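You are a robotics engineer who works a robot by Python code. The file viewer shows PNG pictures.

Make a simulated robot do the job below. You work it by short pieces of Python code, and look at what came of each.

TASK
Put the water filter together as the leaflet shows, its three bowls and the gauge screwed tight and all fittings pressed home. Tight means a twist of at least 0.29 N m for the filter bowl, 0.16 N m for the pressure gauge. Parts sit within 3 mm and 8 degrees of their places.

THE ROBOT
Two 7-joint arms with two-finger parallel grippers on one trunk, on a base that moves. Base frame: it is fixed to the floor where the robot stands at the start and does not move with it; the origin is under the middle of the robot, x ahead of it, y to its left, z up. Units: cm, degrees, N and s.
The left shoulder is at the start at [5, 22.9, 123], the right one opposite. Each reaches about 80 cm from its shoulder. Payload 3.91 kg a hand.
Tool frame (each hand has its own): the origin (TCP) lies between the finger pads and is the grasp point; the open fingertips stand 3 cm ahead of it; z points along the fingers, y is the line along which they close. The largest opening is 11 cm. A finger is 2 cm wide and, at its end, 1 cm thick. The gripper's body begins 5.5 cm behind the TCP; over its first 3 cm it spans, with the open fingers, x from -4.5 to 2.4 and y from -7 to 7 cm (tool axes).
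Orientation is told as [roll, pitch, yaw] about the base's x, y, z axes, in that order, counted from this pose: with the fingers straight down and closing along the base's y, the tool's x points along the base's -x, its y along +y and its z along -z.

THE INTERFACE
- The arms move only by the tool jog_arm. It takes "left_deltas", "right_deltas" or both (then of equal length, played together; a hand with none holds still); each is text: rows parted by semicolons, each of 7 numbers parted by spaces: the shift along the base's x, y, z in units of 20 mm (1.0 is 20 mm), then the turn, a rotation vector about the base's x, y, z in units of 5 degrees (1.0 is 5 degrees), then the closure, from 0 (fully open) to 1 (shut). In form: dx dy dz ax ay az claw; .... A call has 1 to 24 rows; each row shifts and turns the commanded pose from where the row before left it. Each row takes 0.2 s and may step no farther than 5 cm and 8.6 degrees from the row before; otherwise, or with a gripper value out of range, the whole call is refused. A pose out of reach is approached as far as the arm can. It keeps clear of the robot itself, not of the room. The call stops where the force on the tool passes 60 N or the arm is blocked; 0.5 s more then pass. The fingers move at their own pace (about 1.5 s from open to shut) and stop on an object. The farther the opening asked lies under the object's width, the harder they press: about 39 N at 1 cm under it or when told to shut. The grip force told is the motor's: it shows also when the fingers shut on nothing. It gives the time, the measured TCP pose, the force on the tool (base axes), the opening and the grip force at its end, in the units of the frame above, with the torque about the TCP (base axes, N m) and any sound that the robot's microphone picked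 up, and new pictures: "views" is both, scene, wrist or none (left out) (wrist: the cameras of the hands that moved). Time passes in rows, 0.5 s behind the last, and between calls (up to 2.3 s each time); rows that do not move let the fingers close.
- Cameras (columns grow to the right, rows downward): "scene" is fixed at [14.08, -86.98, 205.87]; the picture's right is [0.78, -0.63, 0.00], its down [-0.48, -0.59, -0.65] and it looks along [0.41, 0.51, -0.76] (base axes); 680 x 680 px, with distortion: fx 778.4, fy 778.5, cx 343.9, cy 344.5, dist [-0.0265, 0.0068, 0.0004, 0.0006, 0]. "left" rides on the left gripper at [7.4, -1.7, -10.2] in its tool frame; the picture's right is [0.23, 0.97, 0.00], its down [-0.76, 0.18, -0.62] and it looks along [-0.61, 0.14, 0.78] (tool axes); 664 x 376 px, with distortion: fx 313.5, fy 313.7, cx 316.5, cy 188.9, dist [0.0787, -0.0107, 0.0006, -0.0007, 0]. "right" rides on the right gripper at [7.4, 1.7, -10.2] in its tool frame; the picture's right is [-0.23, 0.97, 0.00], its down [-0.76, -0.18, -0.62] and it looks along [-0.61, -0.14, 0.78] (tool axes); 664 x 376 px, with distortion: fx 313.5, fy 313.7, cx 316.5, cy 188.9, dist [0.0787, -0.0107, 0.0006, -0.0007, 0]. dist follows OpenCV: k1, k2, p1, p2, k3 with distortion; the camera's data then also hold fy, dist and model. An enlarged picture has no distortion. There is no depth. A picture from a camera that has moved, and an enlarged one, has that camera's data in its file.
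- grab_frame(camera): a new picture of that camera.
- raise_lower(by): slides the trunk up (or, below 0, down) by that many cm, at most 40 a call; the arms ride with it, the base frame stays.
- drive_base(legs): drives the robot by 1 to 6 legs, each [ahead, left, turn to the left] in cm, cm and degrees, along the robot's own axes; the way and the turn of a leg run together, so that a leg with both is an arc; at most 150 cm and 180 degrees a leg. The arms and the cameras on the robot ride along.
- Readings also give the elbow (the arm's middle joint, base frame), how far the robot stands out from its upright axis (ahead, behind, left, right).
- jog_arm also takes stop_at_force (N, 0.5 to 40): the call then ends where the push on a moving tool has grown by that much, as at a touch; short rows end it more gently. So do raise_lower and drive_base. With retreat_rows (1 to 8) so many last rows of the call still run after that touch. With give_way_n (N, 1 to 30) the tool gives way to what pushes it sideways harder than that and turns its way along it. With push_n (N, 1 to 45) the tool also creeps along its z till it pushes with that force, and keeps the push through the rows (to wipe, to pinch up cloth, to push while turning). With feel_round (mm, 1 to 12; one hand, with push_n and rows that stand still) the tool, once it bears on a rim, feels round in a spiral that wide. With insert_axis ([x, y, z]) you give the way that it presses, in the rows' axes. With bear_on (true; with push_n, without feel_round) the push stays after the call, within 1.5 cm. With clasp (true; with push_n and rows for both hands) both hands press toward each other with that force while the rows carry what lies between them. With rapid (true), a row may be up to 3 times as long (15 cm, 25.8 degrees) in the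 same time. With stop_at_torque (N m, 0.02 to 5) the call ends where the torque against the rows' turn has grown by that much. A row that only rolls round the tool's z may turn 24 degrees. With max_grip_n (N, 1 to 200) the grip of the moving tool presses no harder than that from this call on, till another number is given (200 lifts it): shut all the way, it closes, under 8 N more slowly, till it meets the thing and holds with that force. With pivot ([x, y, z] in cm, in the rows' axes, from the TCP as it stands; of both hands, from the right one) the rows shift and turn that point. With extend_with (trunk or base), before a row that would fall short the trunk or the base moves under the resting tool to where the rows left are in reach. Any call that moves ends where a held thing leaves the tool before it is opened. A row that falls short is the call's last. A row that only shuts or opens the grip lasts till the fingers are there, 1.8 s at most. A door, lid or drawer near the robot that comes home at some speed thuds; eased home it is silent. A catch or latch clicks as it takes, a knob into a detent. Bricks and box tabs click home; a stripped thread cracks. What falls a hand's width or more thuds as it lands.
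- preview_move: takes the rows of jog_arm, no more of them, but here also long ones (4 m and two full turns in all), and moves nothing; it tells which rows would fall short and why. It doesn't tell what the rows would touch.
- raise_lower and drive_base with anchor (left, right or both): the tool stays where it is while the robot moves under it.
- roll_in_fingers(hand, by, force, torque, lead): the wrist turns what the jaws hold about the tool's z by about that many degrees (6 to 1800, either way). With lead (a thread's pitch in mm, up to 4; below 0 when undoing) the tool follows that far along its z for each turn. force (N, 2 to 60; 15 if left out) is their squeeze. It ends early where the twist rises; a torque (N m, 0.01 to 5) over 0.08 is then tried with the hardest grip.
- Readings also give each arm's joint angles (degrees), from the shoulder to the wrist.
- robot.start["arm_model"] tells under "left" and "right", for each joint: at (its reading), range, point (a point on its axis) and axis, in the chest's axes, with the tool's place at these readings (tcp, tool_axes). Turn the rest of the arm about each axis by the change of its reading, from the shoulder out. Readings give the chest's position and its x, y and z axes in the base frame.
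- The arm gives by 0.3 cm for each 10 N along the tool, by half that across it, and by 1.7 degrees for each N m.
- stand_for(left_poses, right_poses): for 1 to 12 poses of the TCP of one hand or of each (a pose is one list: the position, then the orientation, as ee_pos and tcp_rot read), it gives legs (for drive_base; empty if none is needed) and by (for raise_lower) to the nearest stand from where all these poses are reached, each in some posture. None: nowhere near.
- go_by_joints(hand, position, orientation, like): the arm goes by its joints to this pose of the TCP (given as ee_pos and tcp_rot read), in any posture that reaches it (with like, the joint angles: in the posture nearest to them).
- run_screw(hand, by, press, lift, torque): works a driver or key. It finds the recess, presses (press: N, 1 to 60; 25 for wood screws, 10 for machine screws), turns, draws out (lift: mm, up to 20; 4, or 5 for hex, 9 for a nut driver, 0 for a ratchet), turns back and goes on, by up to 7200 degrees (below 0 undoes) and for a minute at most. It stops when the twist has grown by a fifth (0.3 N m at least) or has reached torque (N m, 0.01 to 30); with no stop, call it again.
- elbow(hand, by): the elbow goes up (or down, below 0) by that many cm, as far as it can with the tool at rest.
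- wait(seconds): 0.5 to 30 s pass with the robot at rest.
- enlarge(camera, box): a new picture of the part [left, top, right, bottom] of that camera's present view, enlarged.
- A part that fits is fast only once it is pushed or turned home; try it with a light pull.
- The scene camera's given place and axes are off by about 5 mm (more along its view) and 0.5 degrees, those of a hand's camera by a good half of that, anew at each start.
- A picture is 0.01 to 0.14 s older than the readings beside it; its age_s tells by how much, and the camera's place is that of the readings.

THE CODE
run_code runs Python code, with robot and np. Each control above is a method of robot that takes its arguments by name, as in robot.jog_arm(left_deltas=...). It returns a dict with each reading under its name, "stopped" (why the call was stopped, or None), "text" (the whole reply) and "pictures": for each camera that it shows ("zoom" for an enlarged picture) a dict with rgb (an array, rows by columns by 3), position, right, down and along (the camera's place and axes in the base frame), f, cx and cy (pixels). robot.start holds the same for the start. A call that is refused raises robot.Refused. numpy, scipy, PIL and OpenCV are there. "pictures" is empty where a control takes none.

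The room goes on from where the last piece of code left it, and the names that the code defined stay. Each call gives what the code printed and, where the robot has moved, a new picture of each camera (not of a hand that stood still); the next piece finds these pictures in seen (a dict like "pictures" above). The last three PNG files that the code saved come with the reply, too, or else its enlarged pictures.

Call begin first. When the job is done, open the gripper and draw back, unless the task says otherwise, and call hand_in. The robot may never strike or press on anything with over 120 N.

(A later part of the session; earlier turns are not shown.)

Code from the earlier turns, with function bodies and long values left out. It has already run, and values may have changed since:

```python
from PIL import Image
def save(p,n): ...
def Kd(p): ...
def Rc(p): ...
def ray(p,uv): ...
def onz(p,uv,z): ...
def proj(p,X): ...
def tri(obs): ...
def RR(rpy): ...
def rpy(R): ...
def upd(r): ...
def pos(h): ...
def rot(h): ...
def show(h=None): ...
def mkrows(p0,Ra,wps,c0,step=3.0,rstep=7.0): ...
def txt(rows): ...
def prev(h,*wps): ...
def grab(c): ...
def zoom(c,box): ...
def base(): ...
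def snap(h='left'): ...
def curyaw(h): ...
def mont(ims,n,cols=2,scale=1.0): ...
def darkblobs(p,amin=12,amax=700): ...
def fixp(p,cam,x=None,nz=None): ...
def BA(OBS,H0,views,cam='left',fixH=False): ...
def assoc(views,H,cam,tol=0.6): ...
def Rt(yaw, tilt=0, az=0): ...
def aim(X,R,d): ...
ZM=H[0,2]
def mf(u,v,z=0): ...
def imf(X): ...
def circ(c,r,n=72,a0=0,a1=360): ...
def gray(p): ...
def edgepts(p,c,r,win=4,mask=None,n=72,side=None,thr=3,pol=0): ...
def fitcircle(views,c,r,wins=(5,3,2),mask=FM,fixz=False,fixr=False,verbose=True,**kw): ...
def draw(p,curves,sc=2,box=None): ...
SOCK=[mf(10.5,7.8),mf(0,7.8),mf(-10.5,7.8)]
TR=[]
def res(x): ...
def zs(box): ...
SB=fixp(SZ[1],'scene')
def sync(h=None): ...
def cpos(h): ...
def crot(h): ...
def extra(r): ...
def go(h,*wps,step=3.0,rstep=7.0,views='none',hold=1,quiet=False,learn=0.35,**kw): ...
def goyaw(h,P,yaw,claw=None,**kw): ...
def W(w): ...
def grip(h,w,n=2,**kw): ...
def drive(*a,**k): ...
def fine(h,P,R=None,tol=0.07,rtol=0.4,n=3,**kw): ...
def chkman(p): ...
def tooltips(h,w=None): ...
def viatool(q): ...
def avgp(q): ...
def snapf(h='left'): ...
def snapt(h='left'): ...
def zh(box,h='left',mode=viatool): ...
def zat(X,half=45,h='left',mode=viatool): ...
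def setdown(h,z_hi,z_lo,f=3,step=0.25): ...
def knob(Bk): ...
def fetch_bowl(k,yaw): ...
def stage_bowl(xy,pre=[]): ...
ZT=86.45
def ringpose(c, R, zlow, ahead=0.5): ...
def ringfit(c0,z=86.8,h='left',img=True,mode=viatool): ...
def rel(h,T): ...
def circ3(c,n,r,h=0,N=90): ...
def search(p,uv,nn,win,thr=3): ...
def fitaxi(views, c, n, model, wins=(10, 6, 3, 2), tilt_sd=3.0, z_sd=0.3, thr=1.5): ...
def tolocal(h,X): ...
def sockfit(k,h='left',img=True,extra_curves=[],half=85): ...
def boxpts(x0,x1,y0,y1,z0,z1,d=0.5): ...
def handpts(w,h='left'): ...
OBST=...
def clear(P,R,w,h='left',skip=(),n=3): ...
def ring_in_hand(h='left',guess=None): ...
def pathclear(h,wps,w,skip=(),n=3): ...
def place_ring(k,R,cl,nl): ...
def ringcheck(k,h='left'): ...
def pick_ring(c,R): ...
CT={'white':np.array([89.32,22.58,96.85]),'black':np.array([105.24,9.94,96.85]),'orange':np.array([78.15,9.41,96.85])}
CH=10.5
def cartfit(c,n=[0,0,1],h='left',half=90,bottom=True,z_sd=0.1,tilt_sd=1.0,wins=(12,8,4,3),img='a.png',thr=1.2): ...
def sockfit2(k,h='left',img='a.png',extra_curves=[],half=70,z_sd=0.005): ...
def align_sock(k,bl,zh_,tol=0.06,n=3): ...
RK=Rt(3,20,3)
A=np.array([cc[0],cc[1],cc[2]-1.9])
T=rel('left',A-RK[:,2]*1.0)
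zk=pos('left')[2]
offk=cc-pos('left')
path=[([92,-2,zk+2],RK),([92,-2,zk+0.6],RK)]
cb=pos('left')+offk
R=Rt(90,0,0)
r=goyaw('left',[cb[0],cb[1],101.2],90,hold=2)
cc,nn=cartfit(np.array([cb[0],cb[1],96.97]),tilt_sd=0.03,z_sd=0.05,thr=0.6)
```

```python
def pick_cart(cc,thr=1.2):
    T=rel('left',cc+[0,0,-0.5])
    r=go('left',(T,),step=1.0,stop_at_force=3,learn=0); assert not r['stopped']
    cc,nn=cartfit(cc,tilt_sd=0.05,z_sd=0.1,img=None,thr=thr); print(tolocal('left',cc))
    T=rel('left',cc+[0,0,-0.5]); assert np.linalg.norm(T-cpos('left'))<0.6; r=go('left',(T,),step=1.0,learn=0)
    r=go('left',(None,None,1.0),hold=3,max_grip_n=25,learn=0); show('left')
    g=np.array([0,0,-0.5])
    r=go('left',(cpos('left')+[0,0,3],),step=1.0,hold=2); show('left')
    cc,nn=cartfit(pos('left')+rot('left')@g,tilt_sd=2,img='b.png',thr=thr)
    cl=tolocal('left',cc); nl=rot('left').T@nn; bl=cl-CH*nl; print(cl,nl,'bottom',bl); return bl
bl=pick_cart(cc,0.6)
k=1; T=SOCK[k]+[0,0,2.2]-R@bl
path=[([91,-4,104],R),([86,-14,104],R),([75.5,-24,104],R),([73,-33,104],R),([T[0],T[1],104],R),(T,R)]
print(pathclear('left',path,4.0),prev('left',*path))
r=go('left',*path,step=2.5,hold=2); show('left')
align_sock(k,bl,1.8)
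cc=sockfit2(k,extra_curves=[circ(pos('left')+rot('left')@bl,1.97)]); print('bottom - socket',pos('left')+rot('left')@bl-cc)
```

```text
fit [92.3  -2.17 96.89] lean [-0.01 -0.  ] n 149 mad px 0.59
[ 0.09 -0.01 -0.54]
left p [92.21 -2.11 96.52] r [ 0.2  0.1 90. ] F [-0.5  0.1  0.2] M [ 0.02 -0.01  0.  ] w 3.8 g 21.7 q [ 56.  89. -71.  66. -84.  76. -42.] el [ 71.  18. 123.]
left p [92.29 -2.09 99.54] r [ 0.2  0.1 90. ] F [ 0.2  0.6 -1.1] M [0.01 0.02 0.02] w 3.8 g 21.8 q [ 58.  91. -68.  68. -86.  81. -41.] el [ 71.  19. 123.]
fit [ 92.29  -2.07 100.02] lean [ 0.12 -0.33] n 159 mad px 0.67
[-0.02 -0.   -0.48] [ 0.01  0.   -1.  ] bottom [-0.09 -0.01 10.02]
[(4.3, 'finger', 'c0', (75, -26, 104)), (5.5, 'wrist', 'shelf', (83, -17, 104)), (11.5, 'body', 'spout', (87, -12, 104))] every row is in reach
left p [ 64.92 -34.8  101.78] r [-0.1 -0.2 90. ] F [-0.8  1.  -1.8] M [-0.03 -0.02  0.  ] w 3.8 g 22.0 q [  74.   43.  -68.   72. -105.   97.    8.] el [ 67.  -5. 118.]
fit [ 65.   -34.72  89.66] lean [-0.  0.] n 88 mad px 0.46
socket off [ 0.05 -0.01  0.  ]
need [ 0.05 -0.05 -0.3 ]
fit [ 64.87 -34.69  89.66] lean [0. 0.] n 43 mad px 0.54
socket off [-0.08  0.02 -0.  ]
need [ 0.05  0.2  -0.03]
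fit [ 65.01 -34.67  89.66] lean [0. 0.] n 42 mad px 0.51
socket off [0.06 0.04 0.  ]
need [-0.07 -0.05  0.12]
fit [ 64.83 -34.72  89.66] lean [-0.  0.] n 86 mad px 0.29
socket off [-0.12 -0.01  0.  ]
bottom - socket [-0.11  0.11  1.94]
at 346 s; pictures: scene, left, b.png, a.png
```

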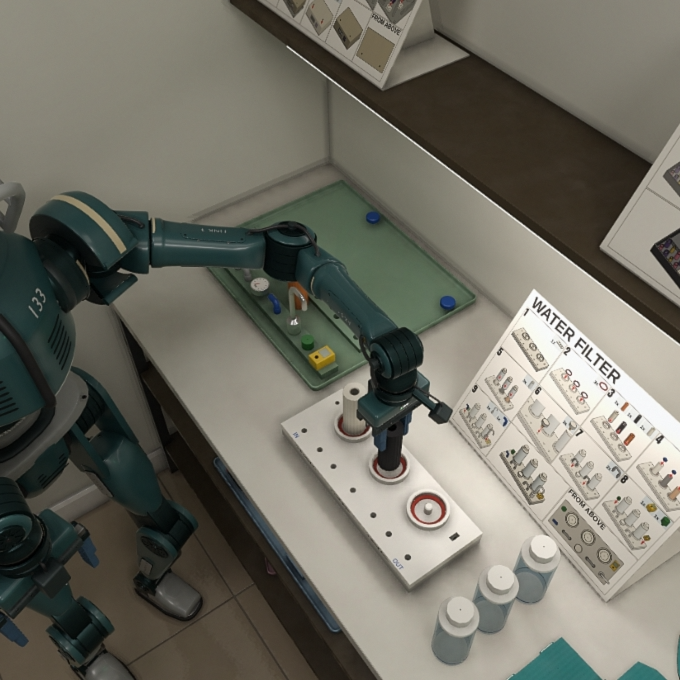

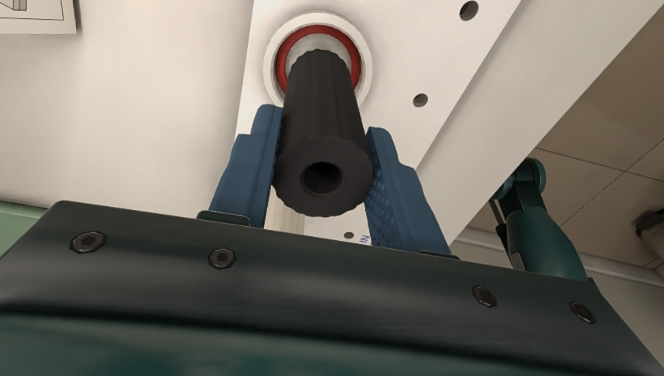

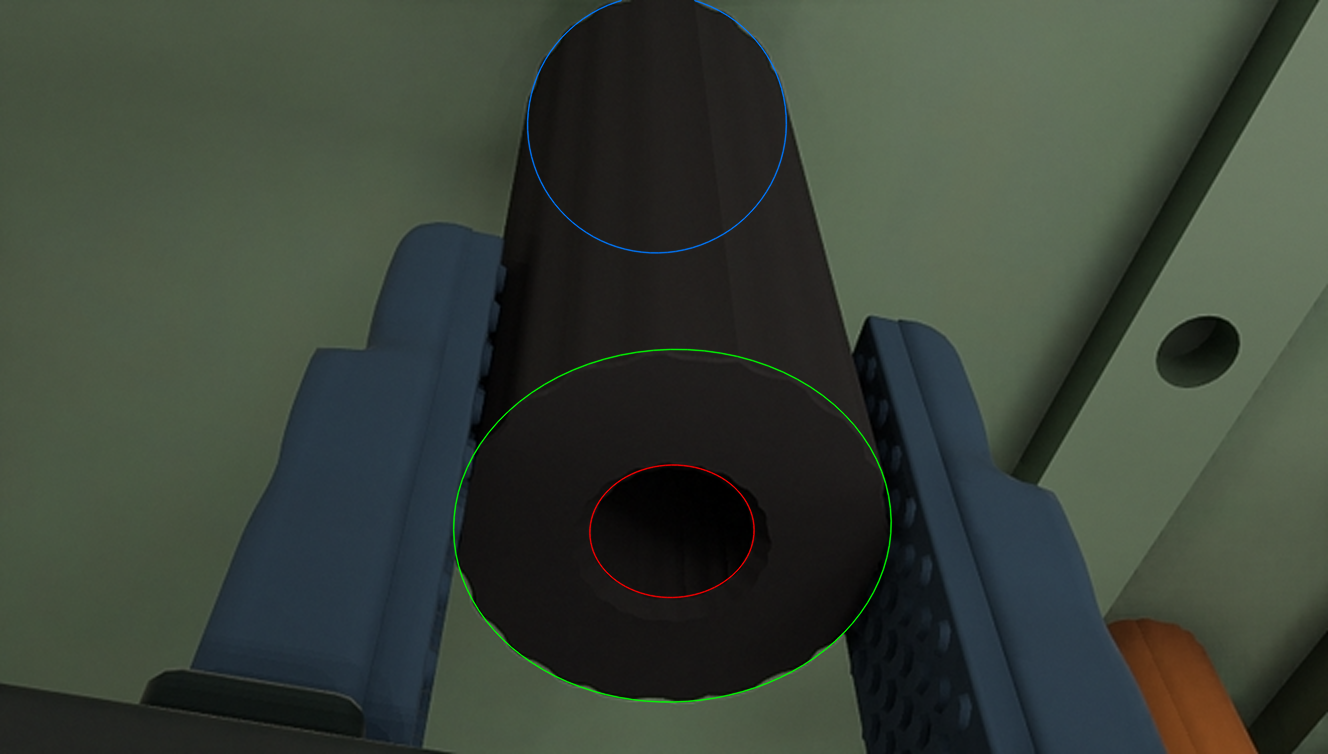

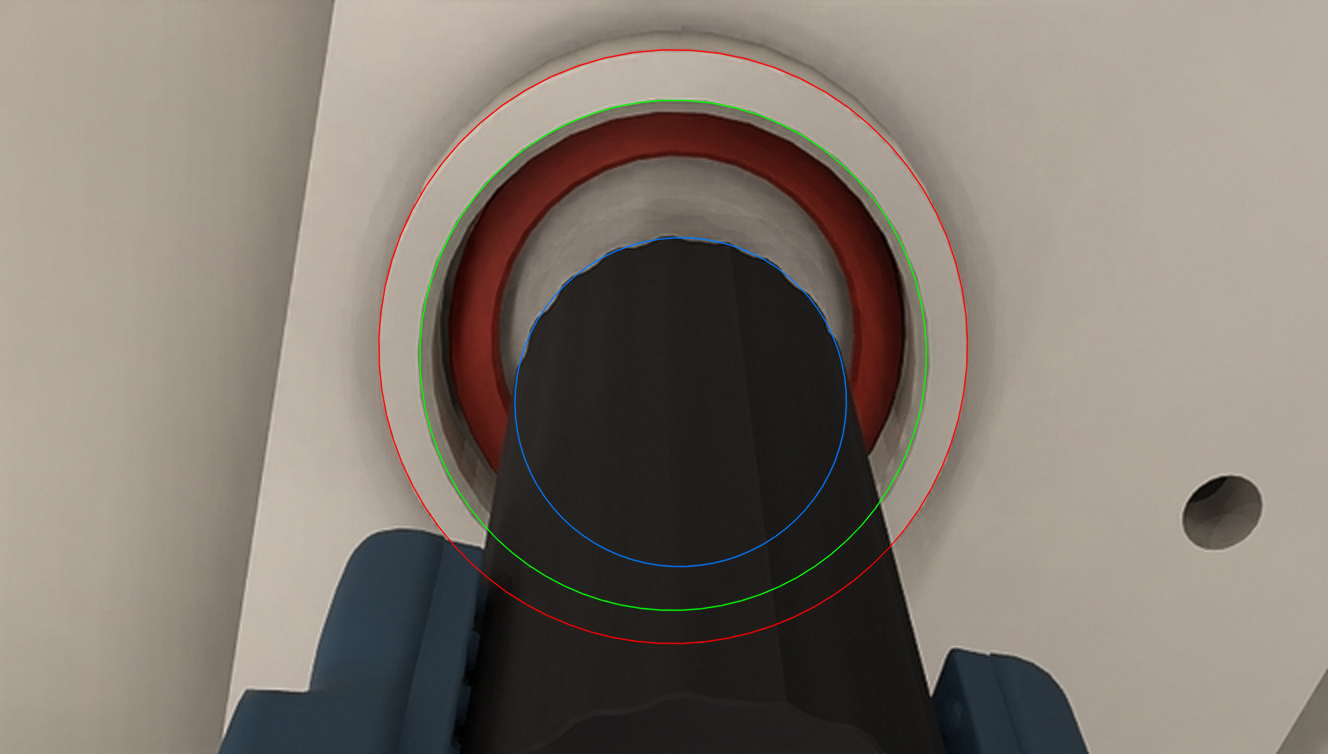

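```python
def seat_cart(k,bl,d):
    r=go('left',(cpos('left')+[d[0],d[1],-0.15],),step=0.5,learn=0,hold=0)
    r=go('left',(cpos('left')+[0,0,-2.3],),step=0.12,stop_at_force=6,hold=0,learn=0); show('left')
    e=pos('left')+rot('left')@bl-SOCK[k]; print('bottom - socket',e); assert e[2]<0.25
    grip('left',6.0,n=3)
    r=go('left',(cpos('left')+[0,0,6],),step=1.5,hold=2); show('left')
    cc,nn=cartfit(SOCK[k]+[0,0,CH],tilt_sd=0.03,bottom=False,thr=0.6); print(cc-SOCK[k])
    OBST['c%d'%k]=(SOCK[k][0],SOCK[k][1],2.0,ZM+CH)
seat_cart(k,bl,[0.09,-0.08])
```

```text
>> stopped in row 19 (left hand): the force on the tool changed by as much as was asked; the commanded pose now lies on the row's line, as far along as the tool got
left p [ 65.02 -34.9   99.7 ] r [-0.1 -0.2 90. ] F [ 0.8 -0.7  1. ] M [ 0.    0.01 -0.02] w 3.8 g 22.3 q [  72.   43.  -68.   72. -105.   95.    8.] el [ 67.  -5. 117.]
bottom - socket [ 0.1  -0.06  0.02]
left p [ 64.89 -34.78 105.53] r [-0.1 -0.2 90. ] F [0.5 0.9 0. ] M [0.01 0.01 0.03] w 6.0 g 0.1 q [  79.   43.  -67.   73. -103.  102.    9.] el [ 68.  -6. 119.]
fit [ 64.92 -34.67 100.05] lean [0. 0.] n 126 mad px 0.41
[-0.03  0.04 10.39]
at 353 s; pictures: scene, left, a.png
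```

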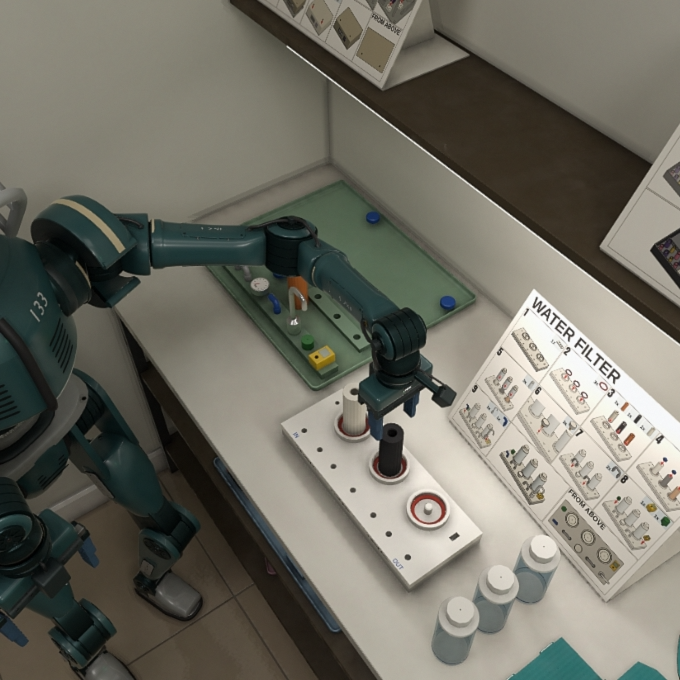

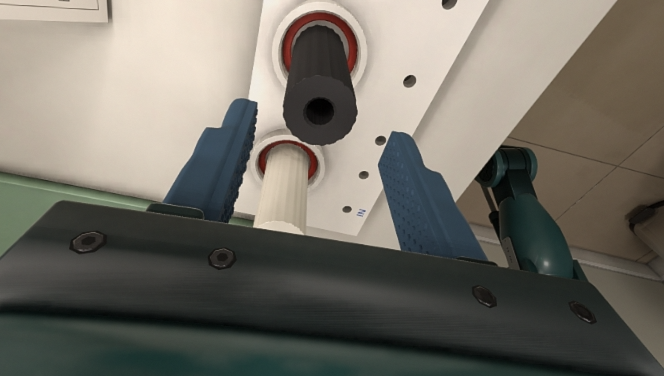

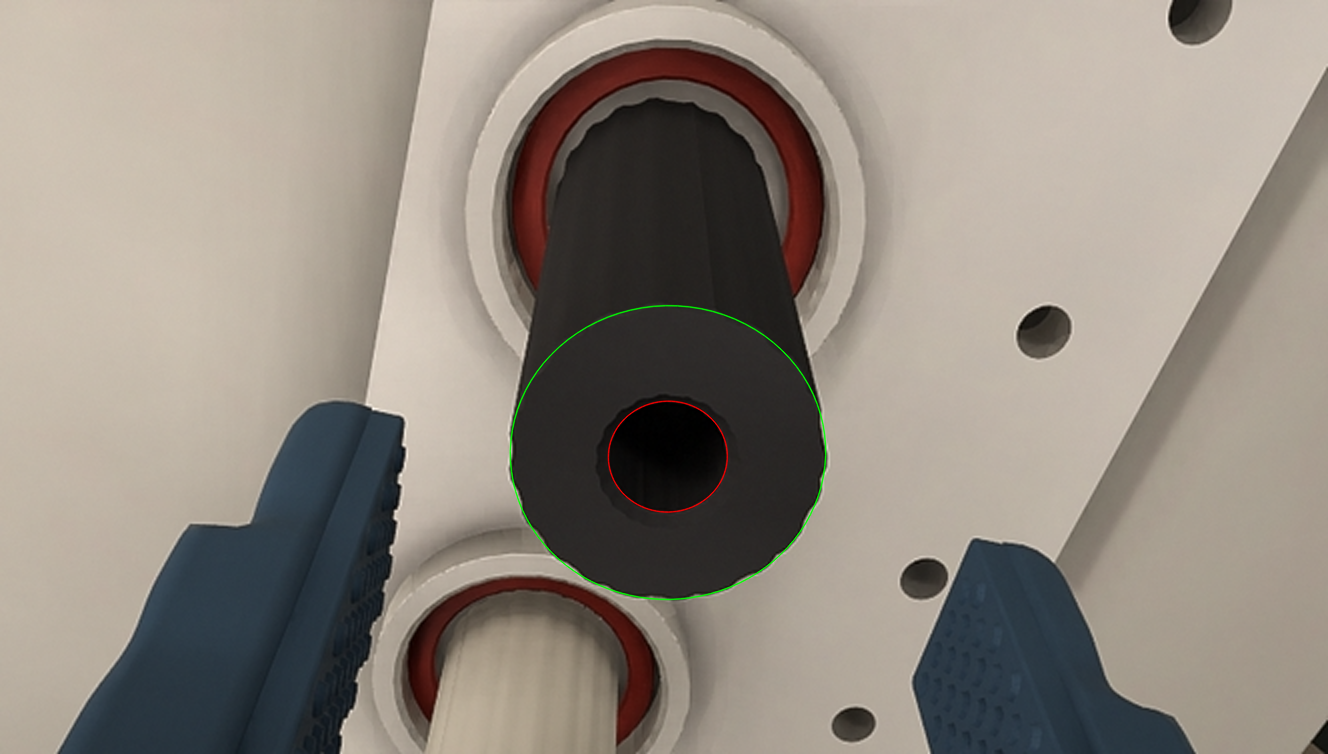

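```python
print('tap top',tri([(TR[1],(397,136)),(TR[2],(190,58))]),tri([(SB,(433,272)),(TR[1],(415,141))]))
P=CT['orange']+[0,0,4.2]
path=[([66,-33,107],R),([78,-20,107],R),([82,-2,107],R),(P+[0,0,4],R),(P,R)]
print(pathclear('left',path+[(P-[0,0,4.7],R)],6.0,skip=('orange',)),prev('left',*path,(P-[0,0,5],R)))
r=go('left',*path,hold=2); show('left')
cc,nn=cartfit(CT['orange'],tilt_sd=0.03,z_sd=0.05)
```

```text
tap top (array([72.58,  0.29, 99.53]), [0.06, 0.06]) (array([ 70.89,   0.03, 102.92]), [0.05, 0.05])
[(2.8, 'finger', 'tap', (80, 4, 106)), (3.1, 'wrist', 'shelf', (82, -2, 107)), (3.8, 'finger', 'c1', (66, -33, 107))] every row is in reach
left p [ 78.06   9.45 101.16] r [ 0.2  0.2 90. ] F [ 0.4  0.6 -0.5] M [-0.02  0.02  0.  ] w 6.0 g 0.0 q [ 68. 125. -86. 113. -84.  72. -30.] el [ 62.  33. 129.]
fit [78.08  9.37 96.96] lean [-0.  0.] n 171 mad px 0.31
at 358 s; pictures: scene, left, a.png
```

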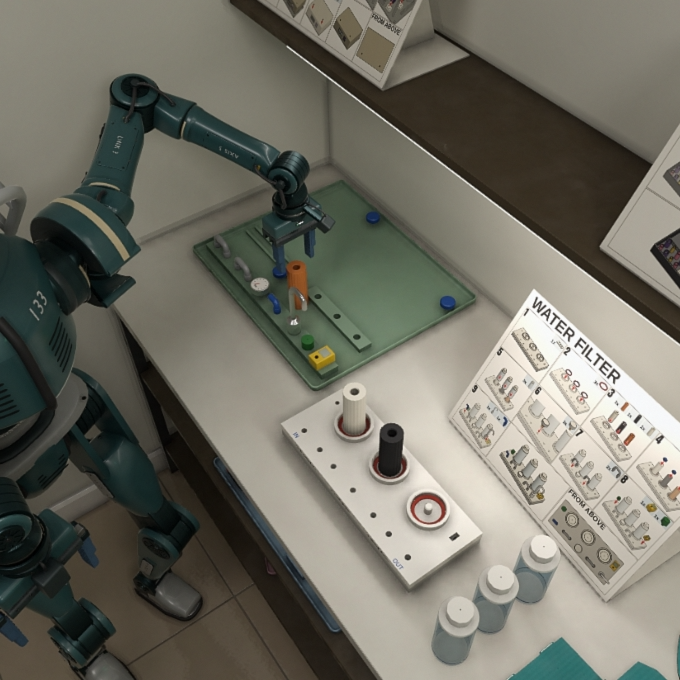

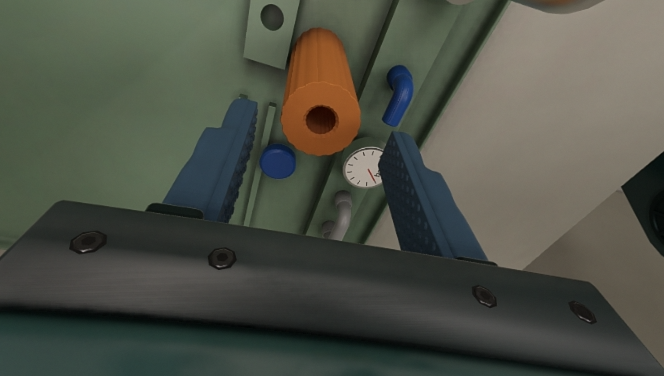

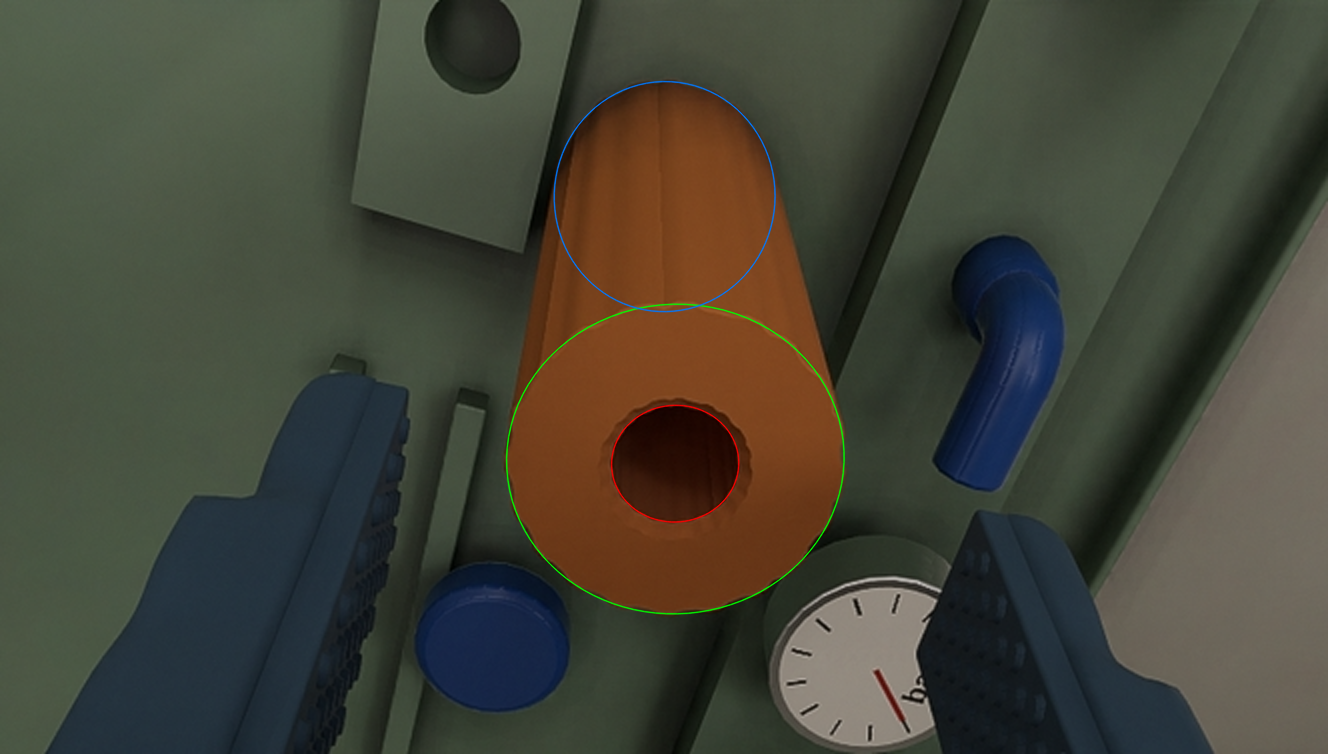

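```python
bl=pick_cart(cc); del OBST['orange']
path=[([79,9.4,104],R),([86,8,104],R),([86,-12,104],R),([77,-20,104],R)]
print(pathclear('left',path,4.0),prev('left',*path))
r=go('left',*path,step=2.5,hold=2); show('left')
```

```text
fit [78.15  9.37 97.05] lean [0. 0.] n 156 mad px 0.6
[-0.03  0.09 -0.47]
left p [78.01  9.2  96.43] r [ 0.2  0.2 89.9] F [-0.2  0.   0.2] M [-0.01 -0.01 -0.01] w 3.88 g 22.9 q [ 68. 121. -95. 111. -88.  64. -29.] el [ 63.  32. 128.]
left p [78.1   9.32 99.5 ] r [ 0.2  0.2 89.9] F [ 0.   0.  -1.3] M [0.   0.04 0.04] w 3.88 g 22.6 q [ 68. 124. -88. 113. -85.  70. -30.] el [ 63.  33. 129.]
fit [ 78.1    9.4  100.01] lean [ 0.2 -0.1] n 159 mad px 0.72
[-0.08  0.01 -0.51] [ 0.01 -0.   -1.  ] bottom [-0.13  0.01  9.99]
[(5.3, 'finger', 'tap', (79, 9, 102)), (5.5, 'wrist', 'shelf', (83, -15, 104)), (6.9, 'finger', 'c0', (77, -20, 104))] every row is in reach
left p [ 77.02 -20.03 103.99] r [-0.1  0.1 90.1] F [-0.1 -0.3 -0.7] M [ 0.03  0.02 -0.01] w 3.88 g 22.6 q [ 70.  72. -65.  86. -96.  95.  -5.] el [ 72.  10. 121.]
at 368 s; pictures: scene, left, b.png
```

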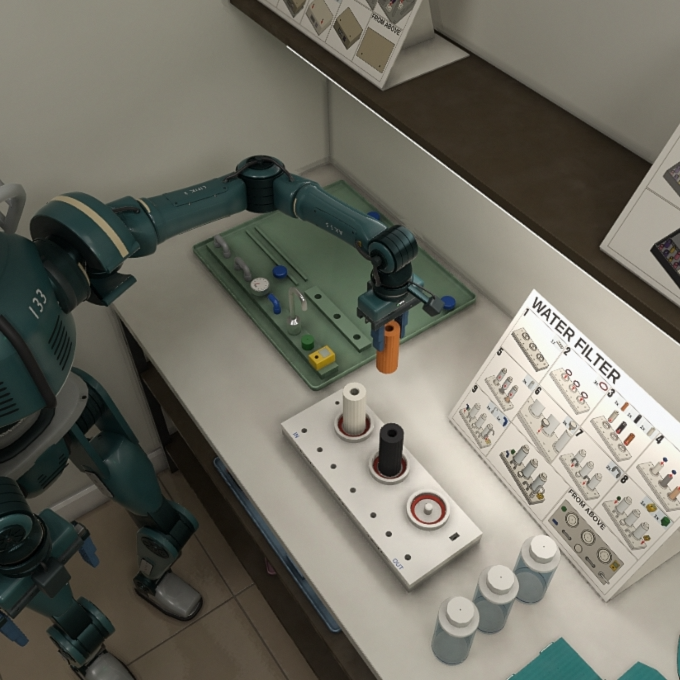

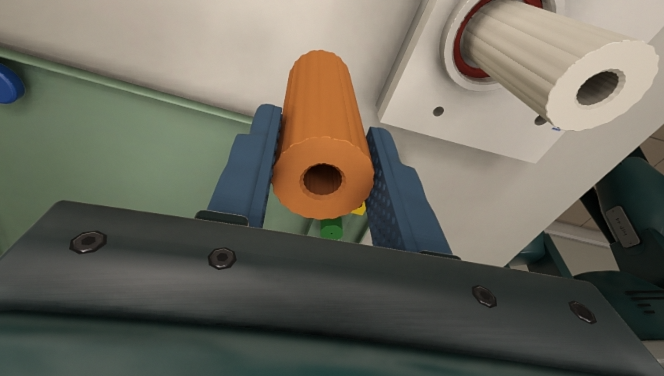

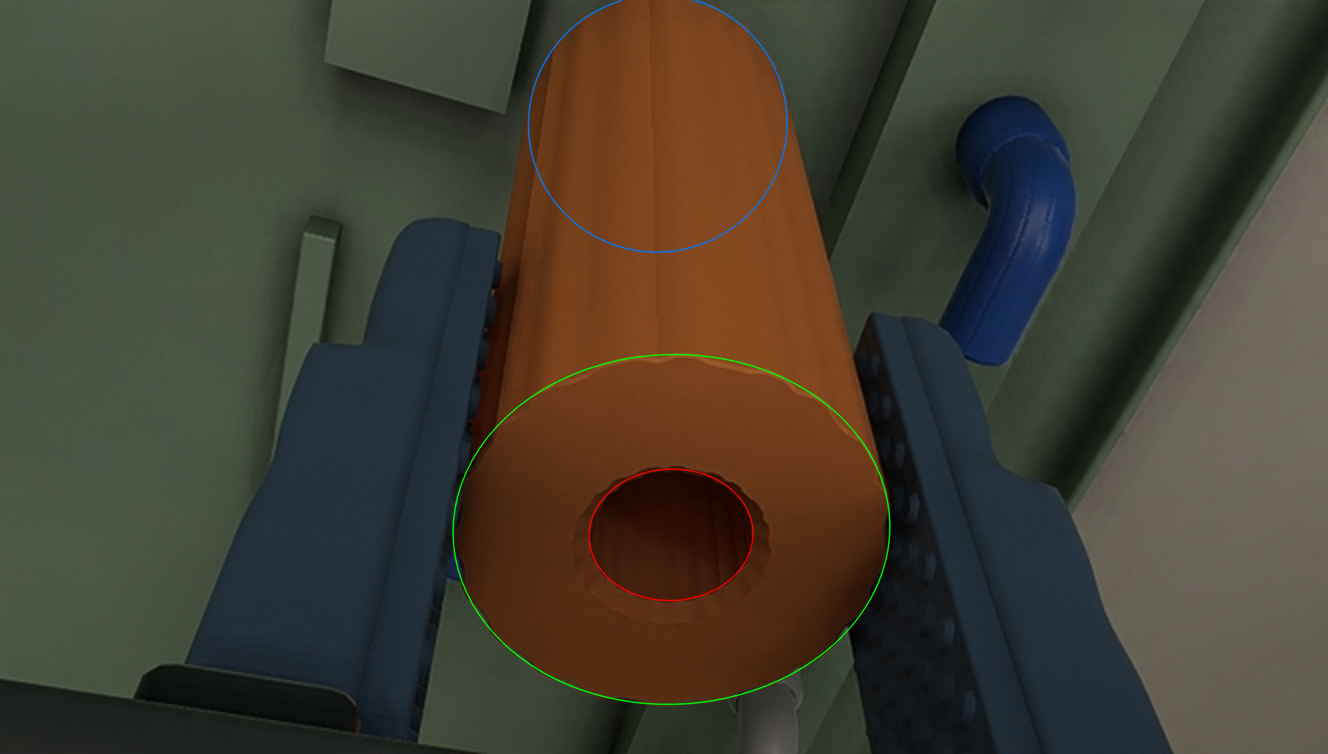

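```python
r=go('left',([76,-20,105],R))
c_,th=base(); r=drive(17.35-c_[0],-3.3-c_[1]); show('left')
k=2; T=SOCK[k]+[0,0,2.2]-R@bl
path=[([73,-44,105],R),([T[0],T[1],104],R),(T,R)]
print(pathclear('left',path,4.0),prev('left',*path))
r=go('left',*path,step=2.5,hold=2); show('left')
align_sock(k,bl,1.8,n=1)
cc=sockfit2(k,extra_curves=[circ(pos('left')+rot('left')@bl,1.97)]); d=cc-(pos('left')+rot('left')@bl); print('need',d)
```

```text
drive dt 1.7 None (array([ 17.3 ,  -3.09, 123.45]), np.float64(-71.97635754099578)) [17.11, -3.11, -72.1] [55.1, 29.5, 57.8, 52.9]
left p [ 75.34 -31.9  104.81] r [-0.1  0.1 90.1] F [-0.6 -0.2 -1.4] M [0.02 0.01 0.02] w 3.88 g 22.3 q [ 71.  72. -65.  89. -96.  97.  -3.] el [ 72.  -2. 121.]
[(4.8, 'finger', 'c1', (74, -38, 105)), (8.2, 'wrist', 'shelf', (75, -34, 105))] every row is in reach
left p [ 64.24 -45.26 101.9 ] r [-0.1  0.1 90.1] F [-0.4 -0.7 -1. ] M [0.03 0.   0.03] w 3.88 g 22.3 q [  73.   46.  -67.   77. -104.   97.   10.] el [ 67. -16. 117.]
fit [ 64.3  -45.18  89.66] lean [-0.  0.] n 85 mad px 0.45
socket off [0.02 0.01 0.  ]
need [ 0.04 -0.04 -0.45]
fit [ 64.29 -45.18  89.66] lean [-0.  0.] n 86 mad px 0.31
socket off [0.01 0.01 0.  ]
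need [ 0.02 -0.03 -1.81]
at 374 s; pictures: scene, right, left, a.png
```

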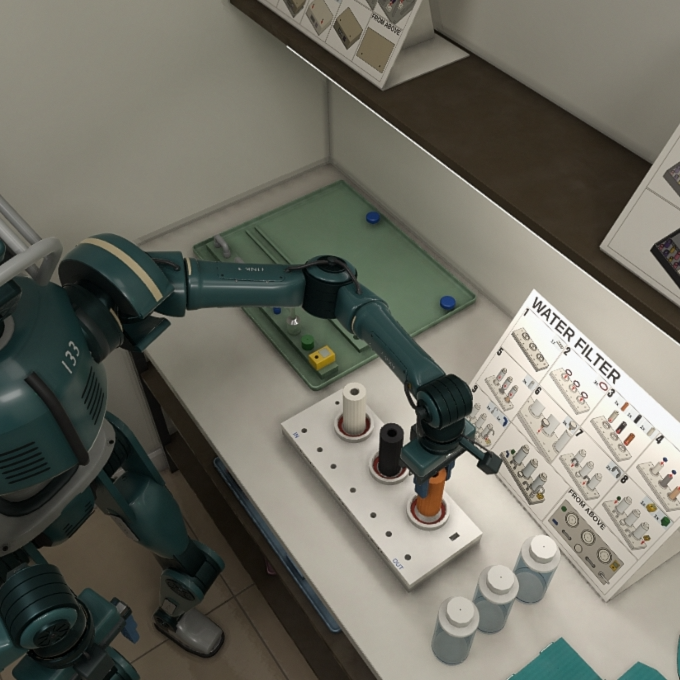

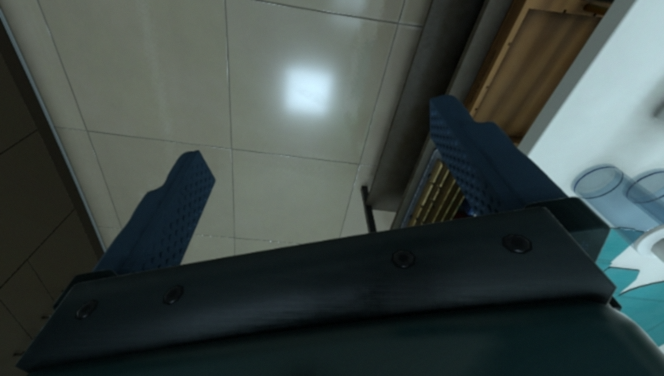

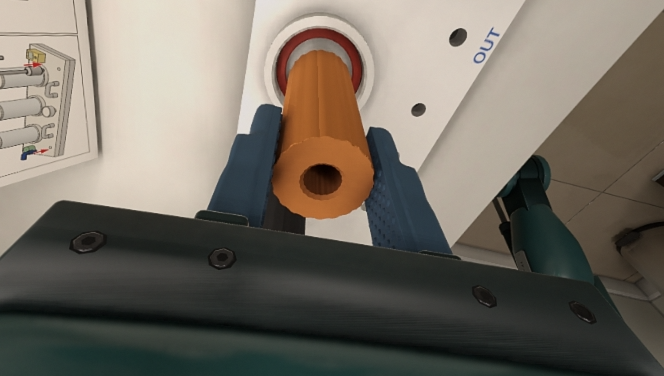

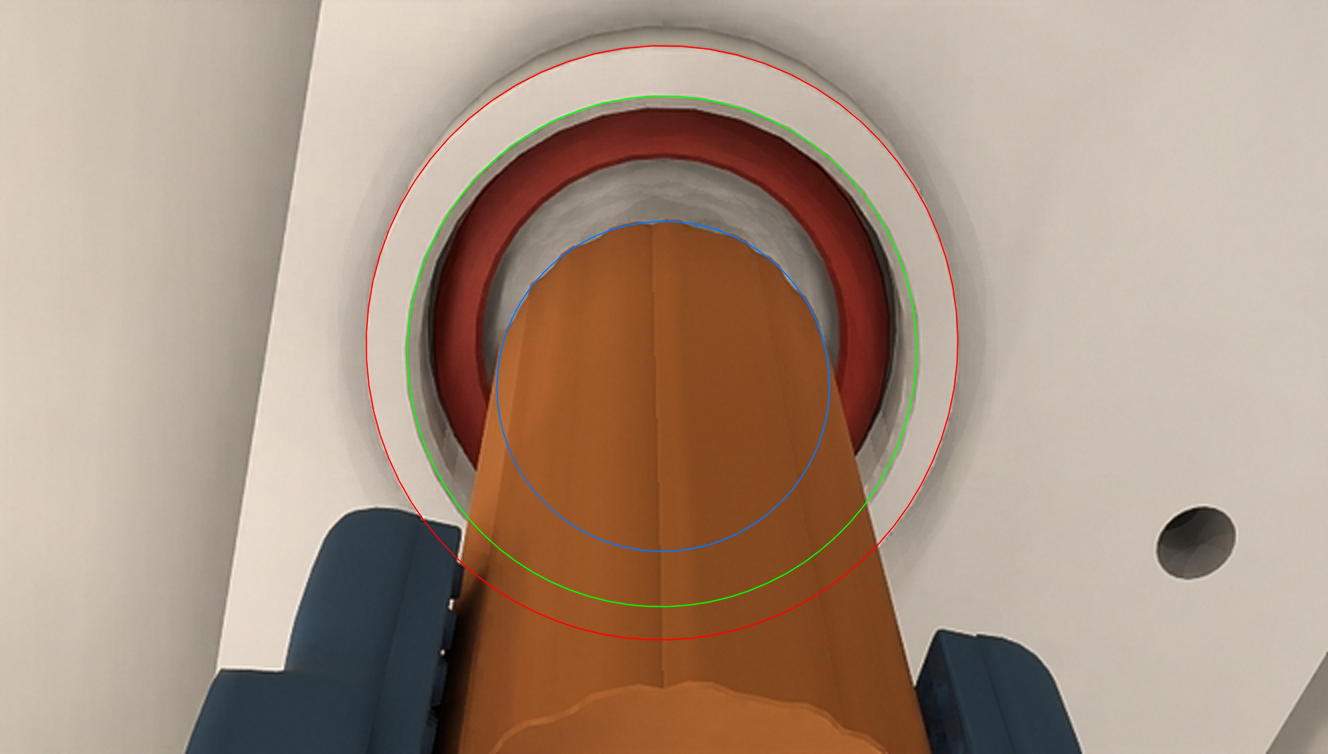

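```python
seat_cart(k,bl,d)
r=go('left',([66,-42,107],R)); r=goyaw('left',[80,-17,107],0); 
RK=Rt(-8,35,-8); CP={'cap1':np.array([79.75,18.35,88.3]),'cap2':np.array([107.25,19.35,88.3]),'cap3':np.array([101.6,-11.42,88.3])}
path=[([90,-11,102],Rt(-8,20,-8)),([96.5,-10.7,93],RK)]
print(pathclear('left',path,6.0),prev('left',*path))
r=go('left',*path,step=2.5,hold=2); show('left')
Q1=zat(CP['cap3']-[0,0,0.8],35,mode=avgp); save(Q1,'b.png')
```

```text
>> stopped in row 18 (left hand): the force on the tool changed by as much as was asked; the commanded pose now lies on the row's line, as far along as the tool got
left p [ 64.26 -45.29  99.64] r [ 0.   0.1 90.1] F [-0.2  0.5  0.4] M [-0.02  0.03  0.02] w 3.88 g 22.7 q [  71.   46.  -68.   76. -105.   94.    9.] el [ 67. -16. 117.]
bottom - socket [-0.02  0.02 -0.01]
left p [ 64.29 -45.43 105.65] r [ 0.   0.1 90.1] F [ 0.7  0.  -0.2] M [ 0.02  0.   -0.03] w 5.99 g 0.0 q [  77.   46.  -66.   76. -102.  102.   10.] el [ 67. -16. 119.]
fit [ 64.22 -45.25 100.1 ] lean [-0.  0.] n 134 mad px 0.27
[-0.05 -0.06 10.44]
[(3.7, 'finger', 'cap3', (96, -11, 93)), (4.0, 'wrist', 'shelf', (82, -16, 106)), (8.1, 'cam', 'spout', (94, -11, 97))] every row is in reach
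left p [ 96.37 -10.53  93.1 ] r [ -0.1 -34.8  -8.1] F [0.1 0.2 0.1] M [-0.02 -0.02 -0.02] w 5.99 g 0.0 q [  55.   98.  -90.   84. -122.   39. -104.] el [ 70.  10. 125.]
at 388 s; pictures: scene, left, a.png, b.png
```

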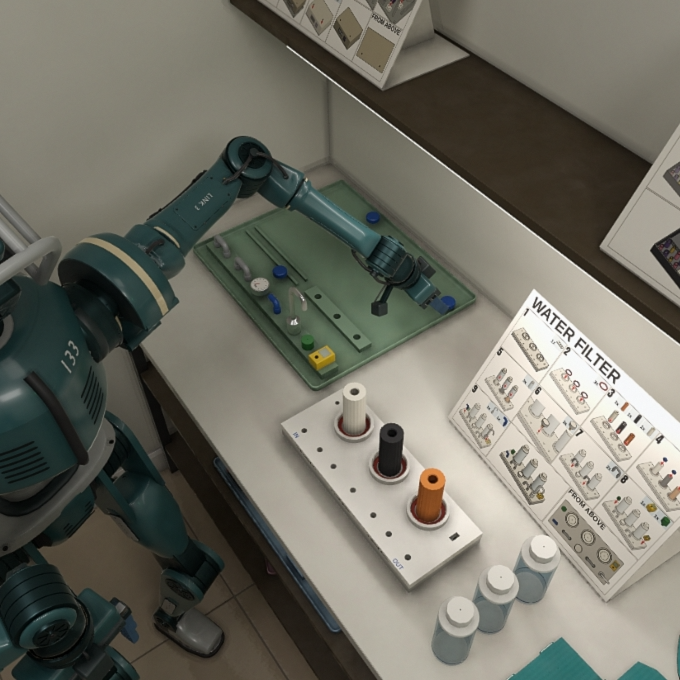

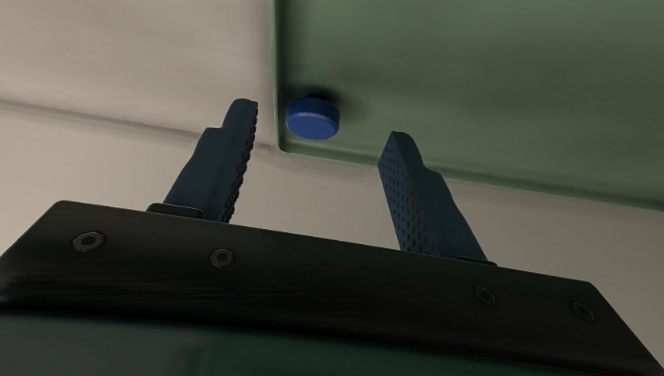

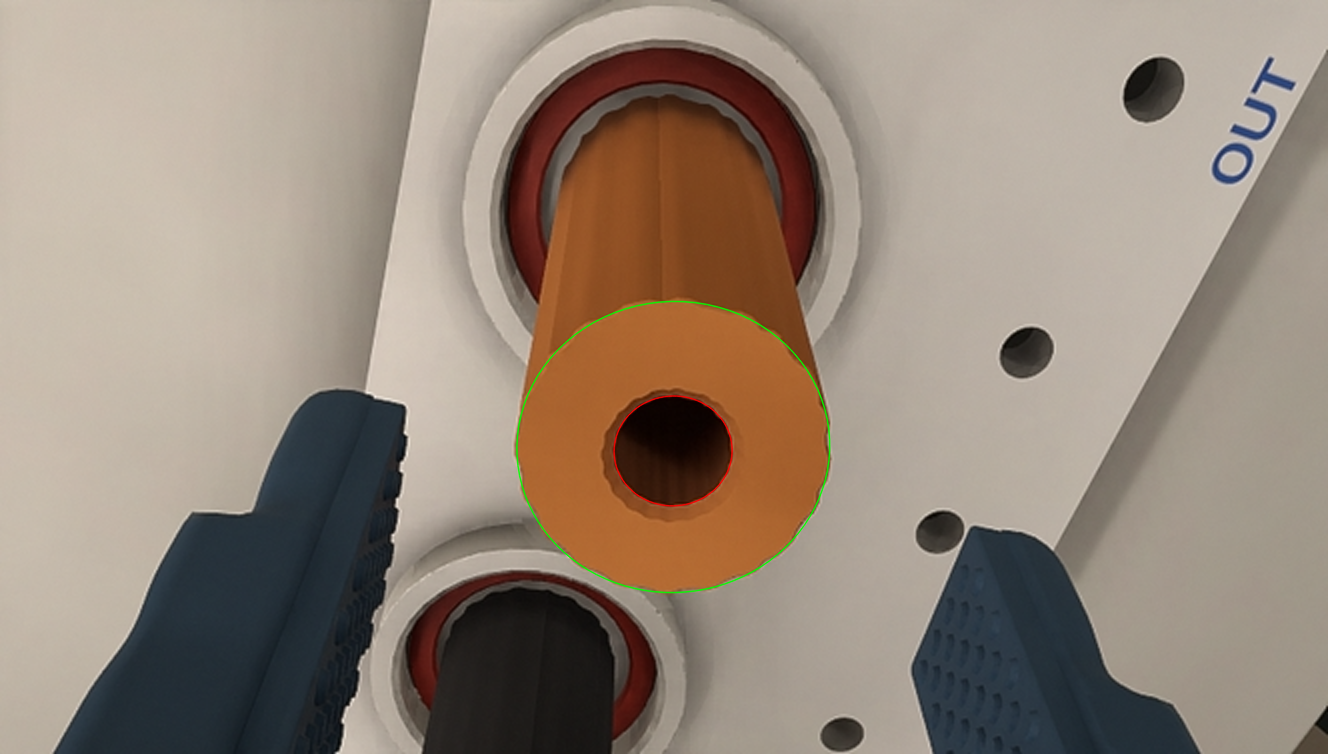

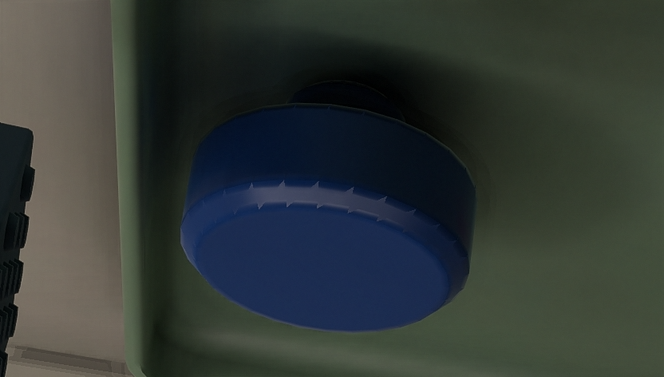

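```python
Q2=zs([425,280,470,325])
a=fitcircle([Q1,Q2],CP['cap3']+[0,0,0.1],1.33,wins=(25,15,8,4),mask=None,side='far',thr=0.8)
b=fitcircle([Q1,Q2],[a[0],a[1],a[2]-1.0],1.5,wins=(15,8,4),mask=None,side='near',thr=0.8)
def brighten(im,g=0.55): return (255*(im/255.)**g).astype(np.uint8)
def bq(Q,g=0.55):
    q=dict(Q); q['rgb']=brighten(Q['rgb'],g); q.pop('_g',None); return q
cv=[circ(a[:3],a[3]),circ(b[:3],b[3]),circ([b[0],b[1],ZT],0.6)]
mont([draw(bq(Q1),cv,1),draw(bq(Q2),cv,1)],'a.png')
```

```text
circle [101.62 -11.44  88.41   1.53] views 2 pts 73 mad 0.013
circle [101.64 -11.42  87.38   1.58] views 2 pts 55 mad 0.011
at 388 s; pictures: a.png
```

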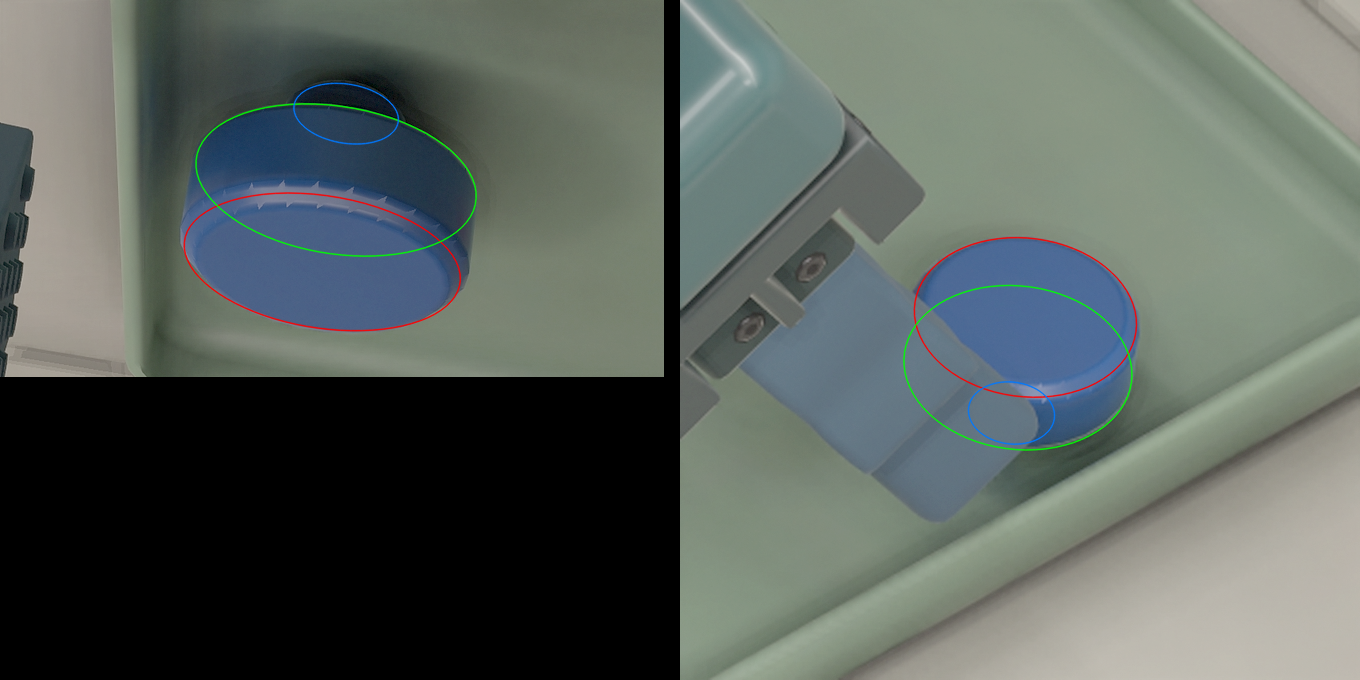

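```python
CAPM=[(1.53,-0.04,'far'),(1.58,-1.07,'near')]
def capfit(c,n=[0,0,1],h='left',half=50,z_sd=0.03,tilt_sd=0.03,img='a.png',wins=(20,12,6,3),colour=True):
    Q=zat(np.array(c)-[0,0,0.5],half,h); c=np.array(c,float)
    cc,nn=fitaxi([Q],c,n,CAPM,wins=wins,tilt_sd=tilt_sd,z_sd=z_sd,thr=0.8)
    if img: Image.fromarray(draw(bq(Q,0.7),[circ3(cc,nn,r,hh) for r,hh,s in CAPM]+tooltips(h),2)).save(img)
    return cc,nn
CP['cap3']=np.array([101.63,-11.43,88.45]); CP['cap1'][2]=CP['cap2'][2]=88.45
RK=Rt(-6,16,-6); P=ringpose(CP['cap3'],RK,87.5,0.75)
path=[(P+[-2,0,4],RK,W(4.4)),(P+[0,0,1.8],RK)]
print(prev('left',*path,(P,RK)))
r=go('left',*path,step=1.5,hold=3); show('left')
cc,nn=capfit(CP['cap3'])
```

```text
every row is in reach
left p [100.93 -11.61  92.43] r [  0.1 -16.2  -6.1] F [ 0.3 -0.3 -0.2] M [ 0.06 -0.02  0.02] w 4.39 g 0.1 q [  58.   82.  -82.   47.  -86.   56. -147.] el [ 71.   3. 121.]
fit [101.48 -11.57  88.35] lean [0. 0.] n 75 mad px 0.81
at 390 s; pictures: scene, left, a.png
```

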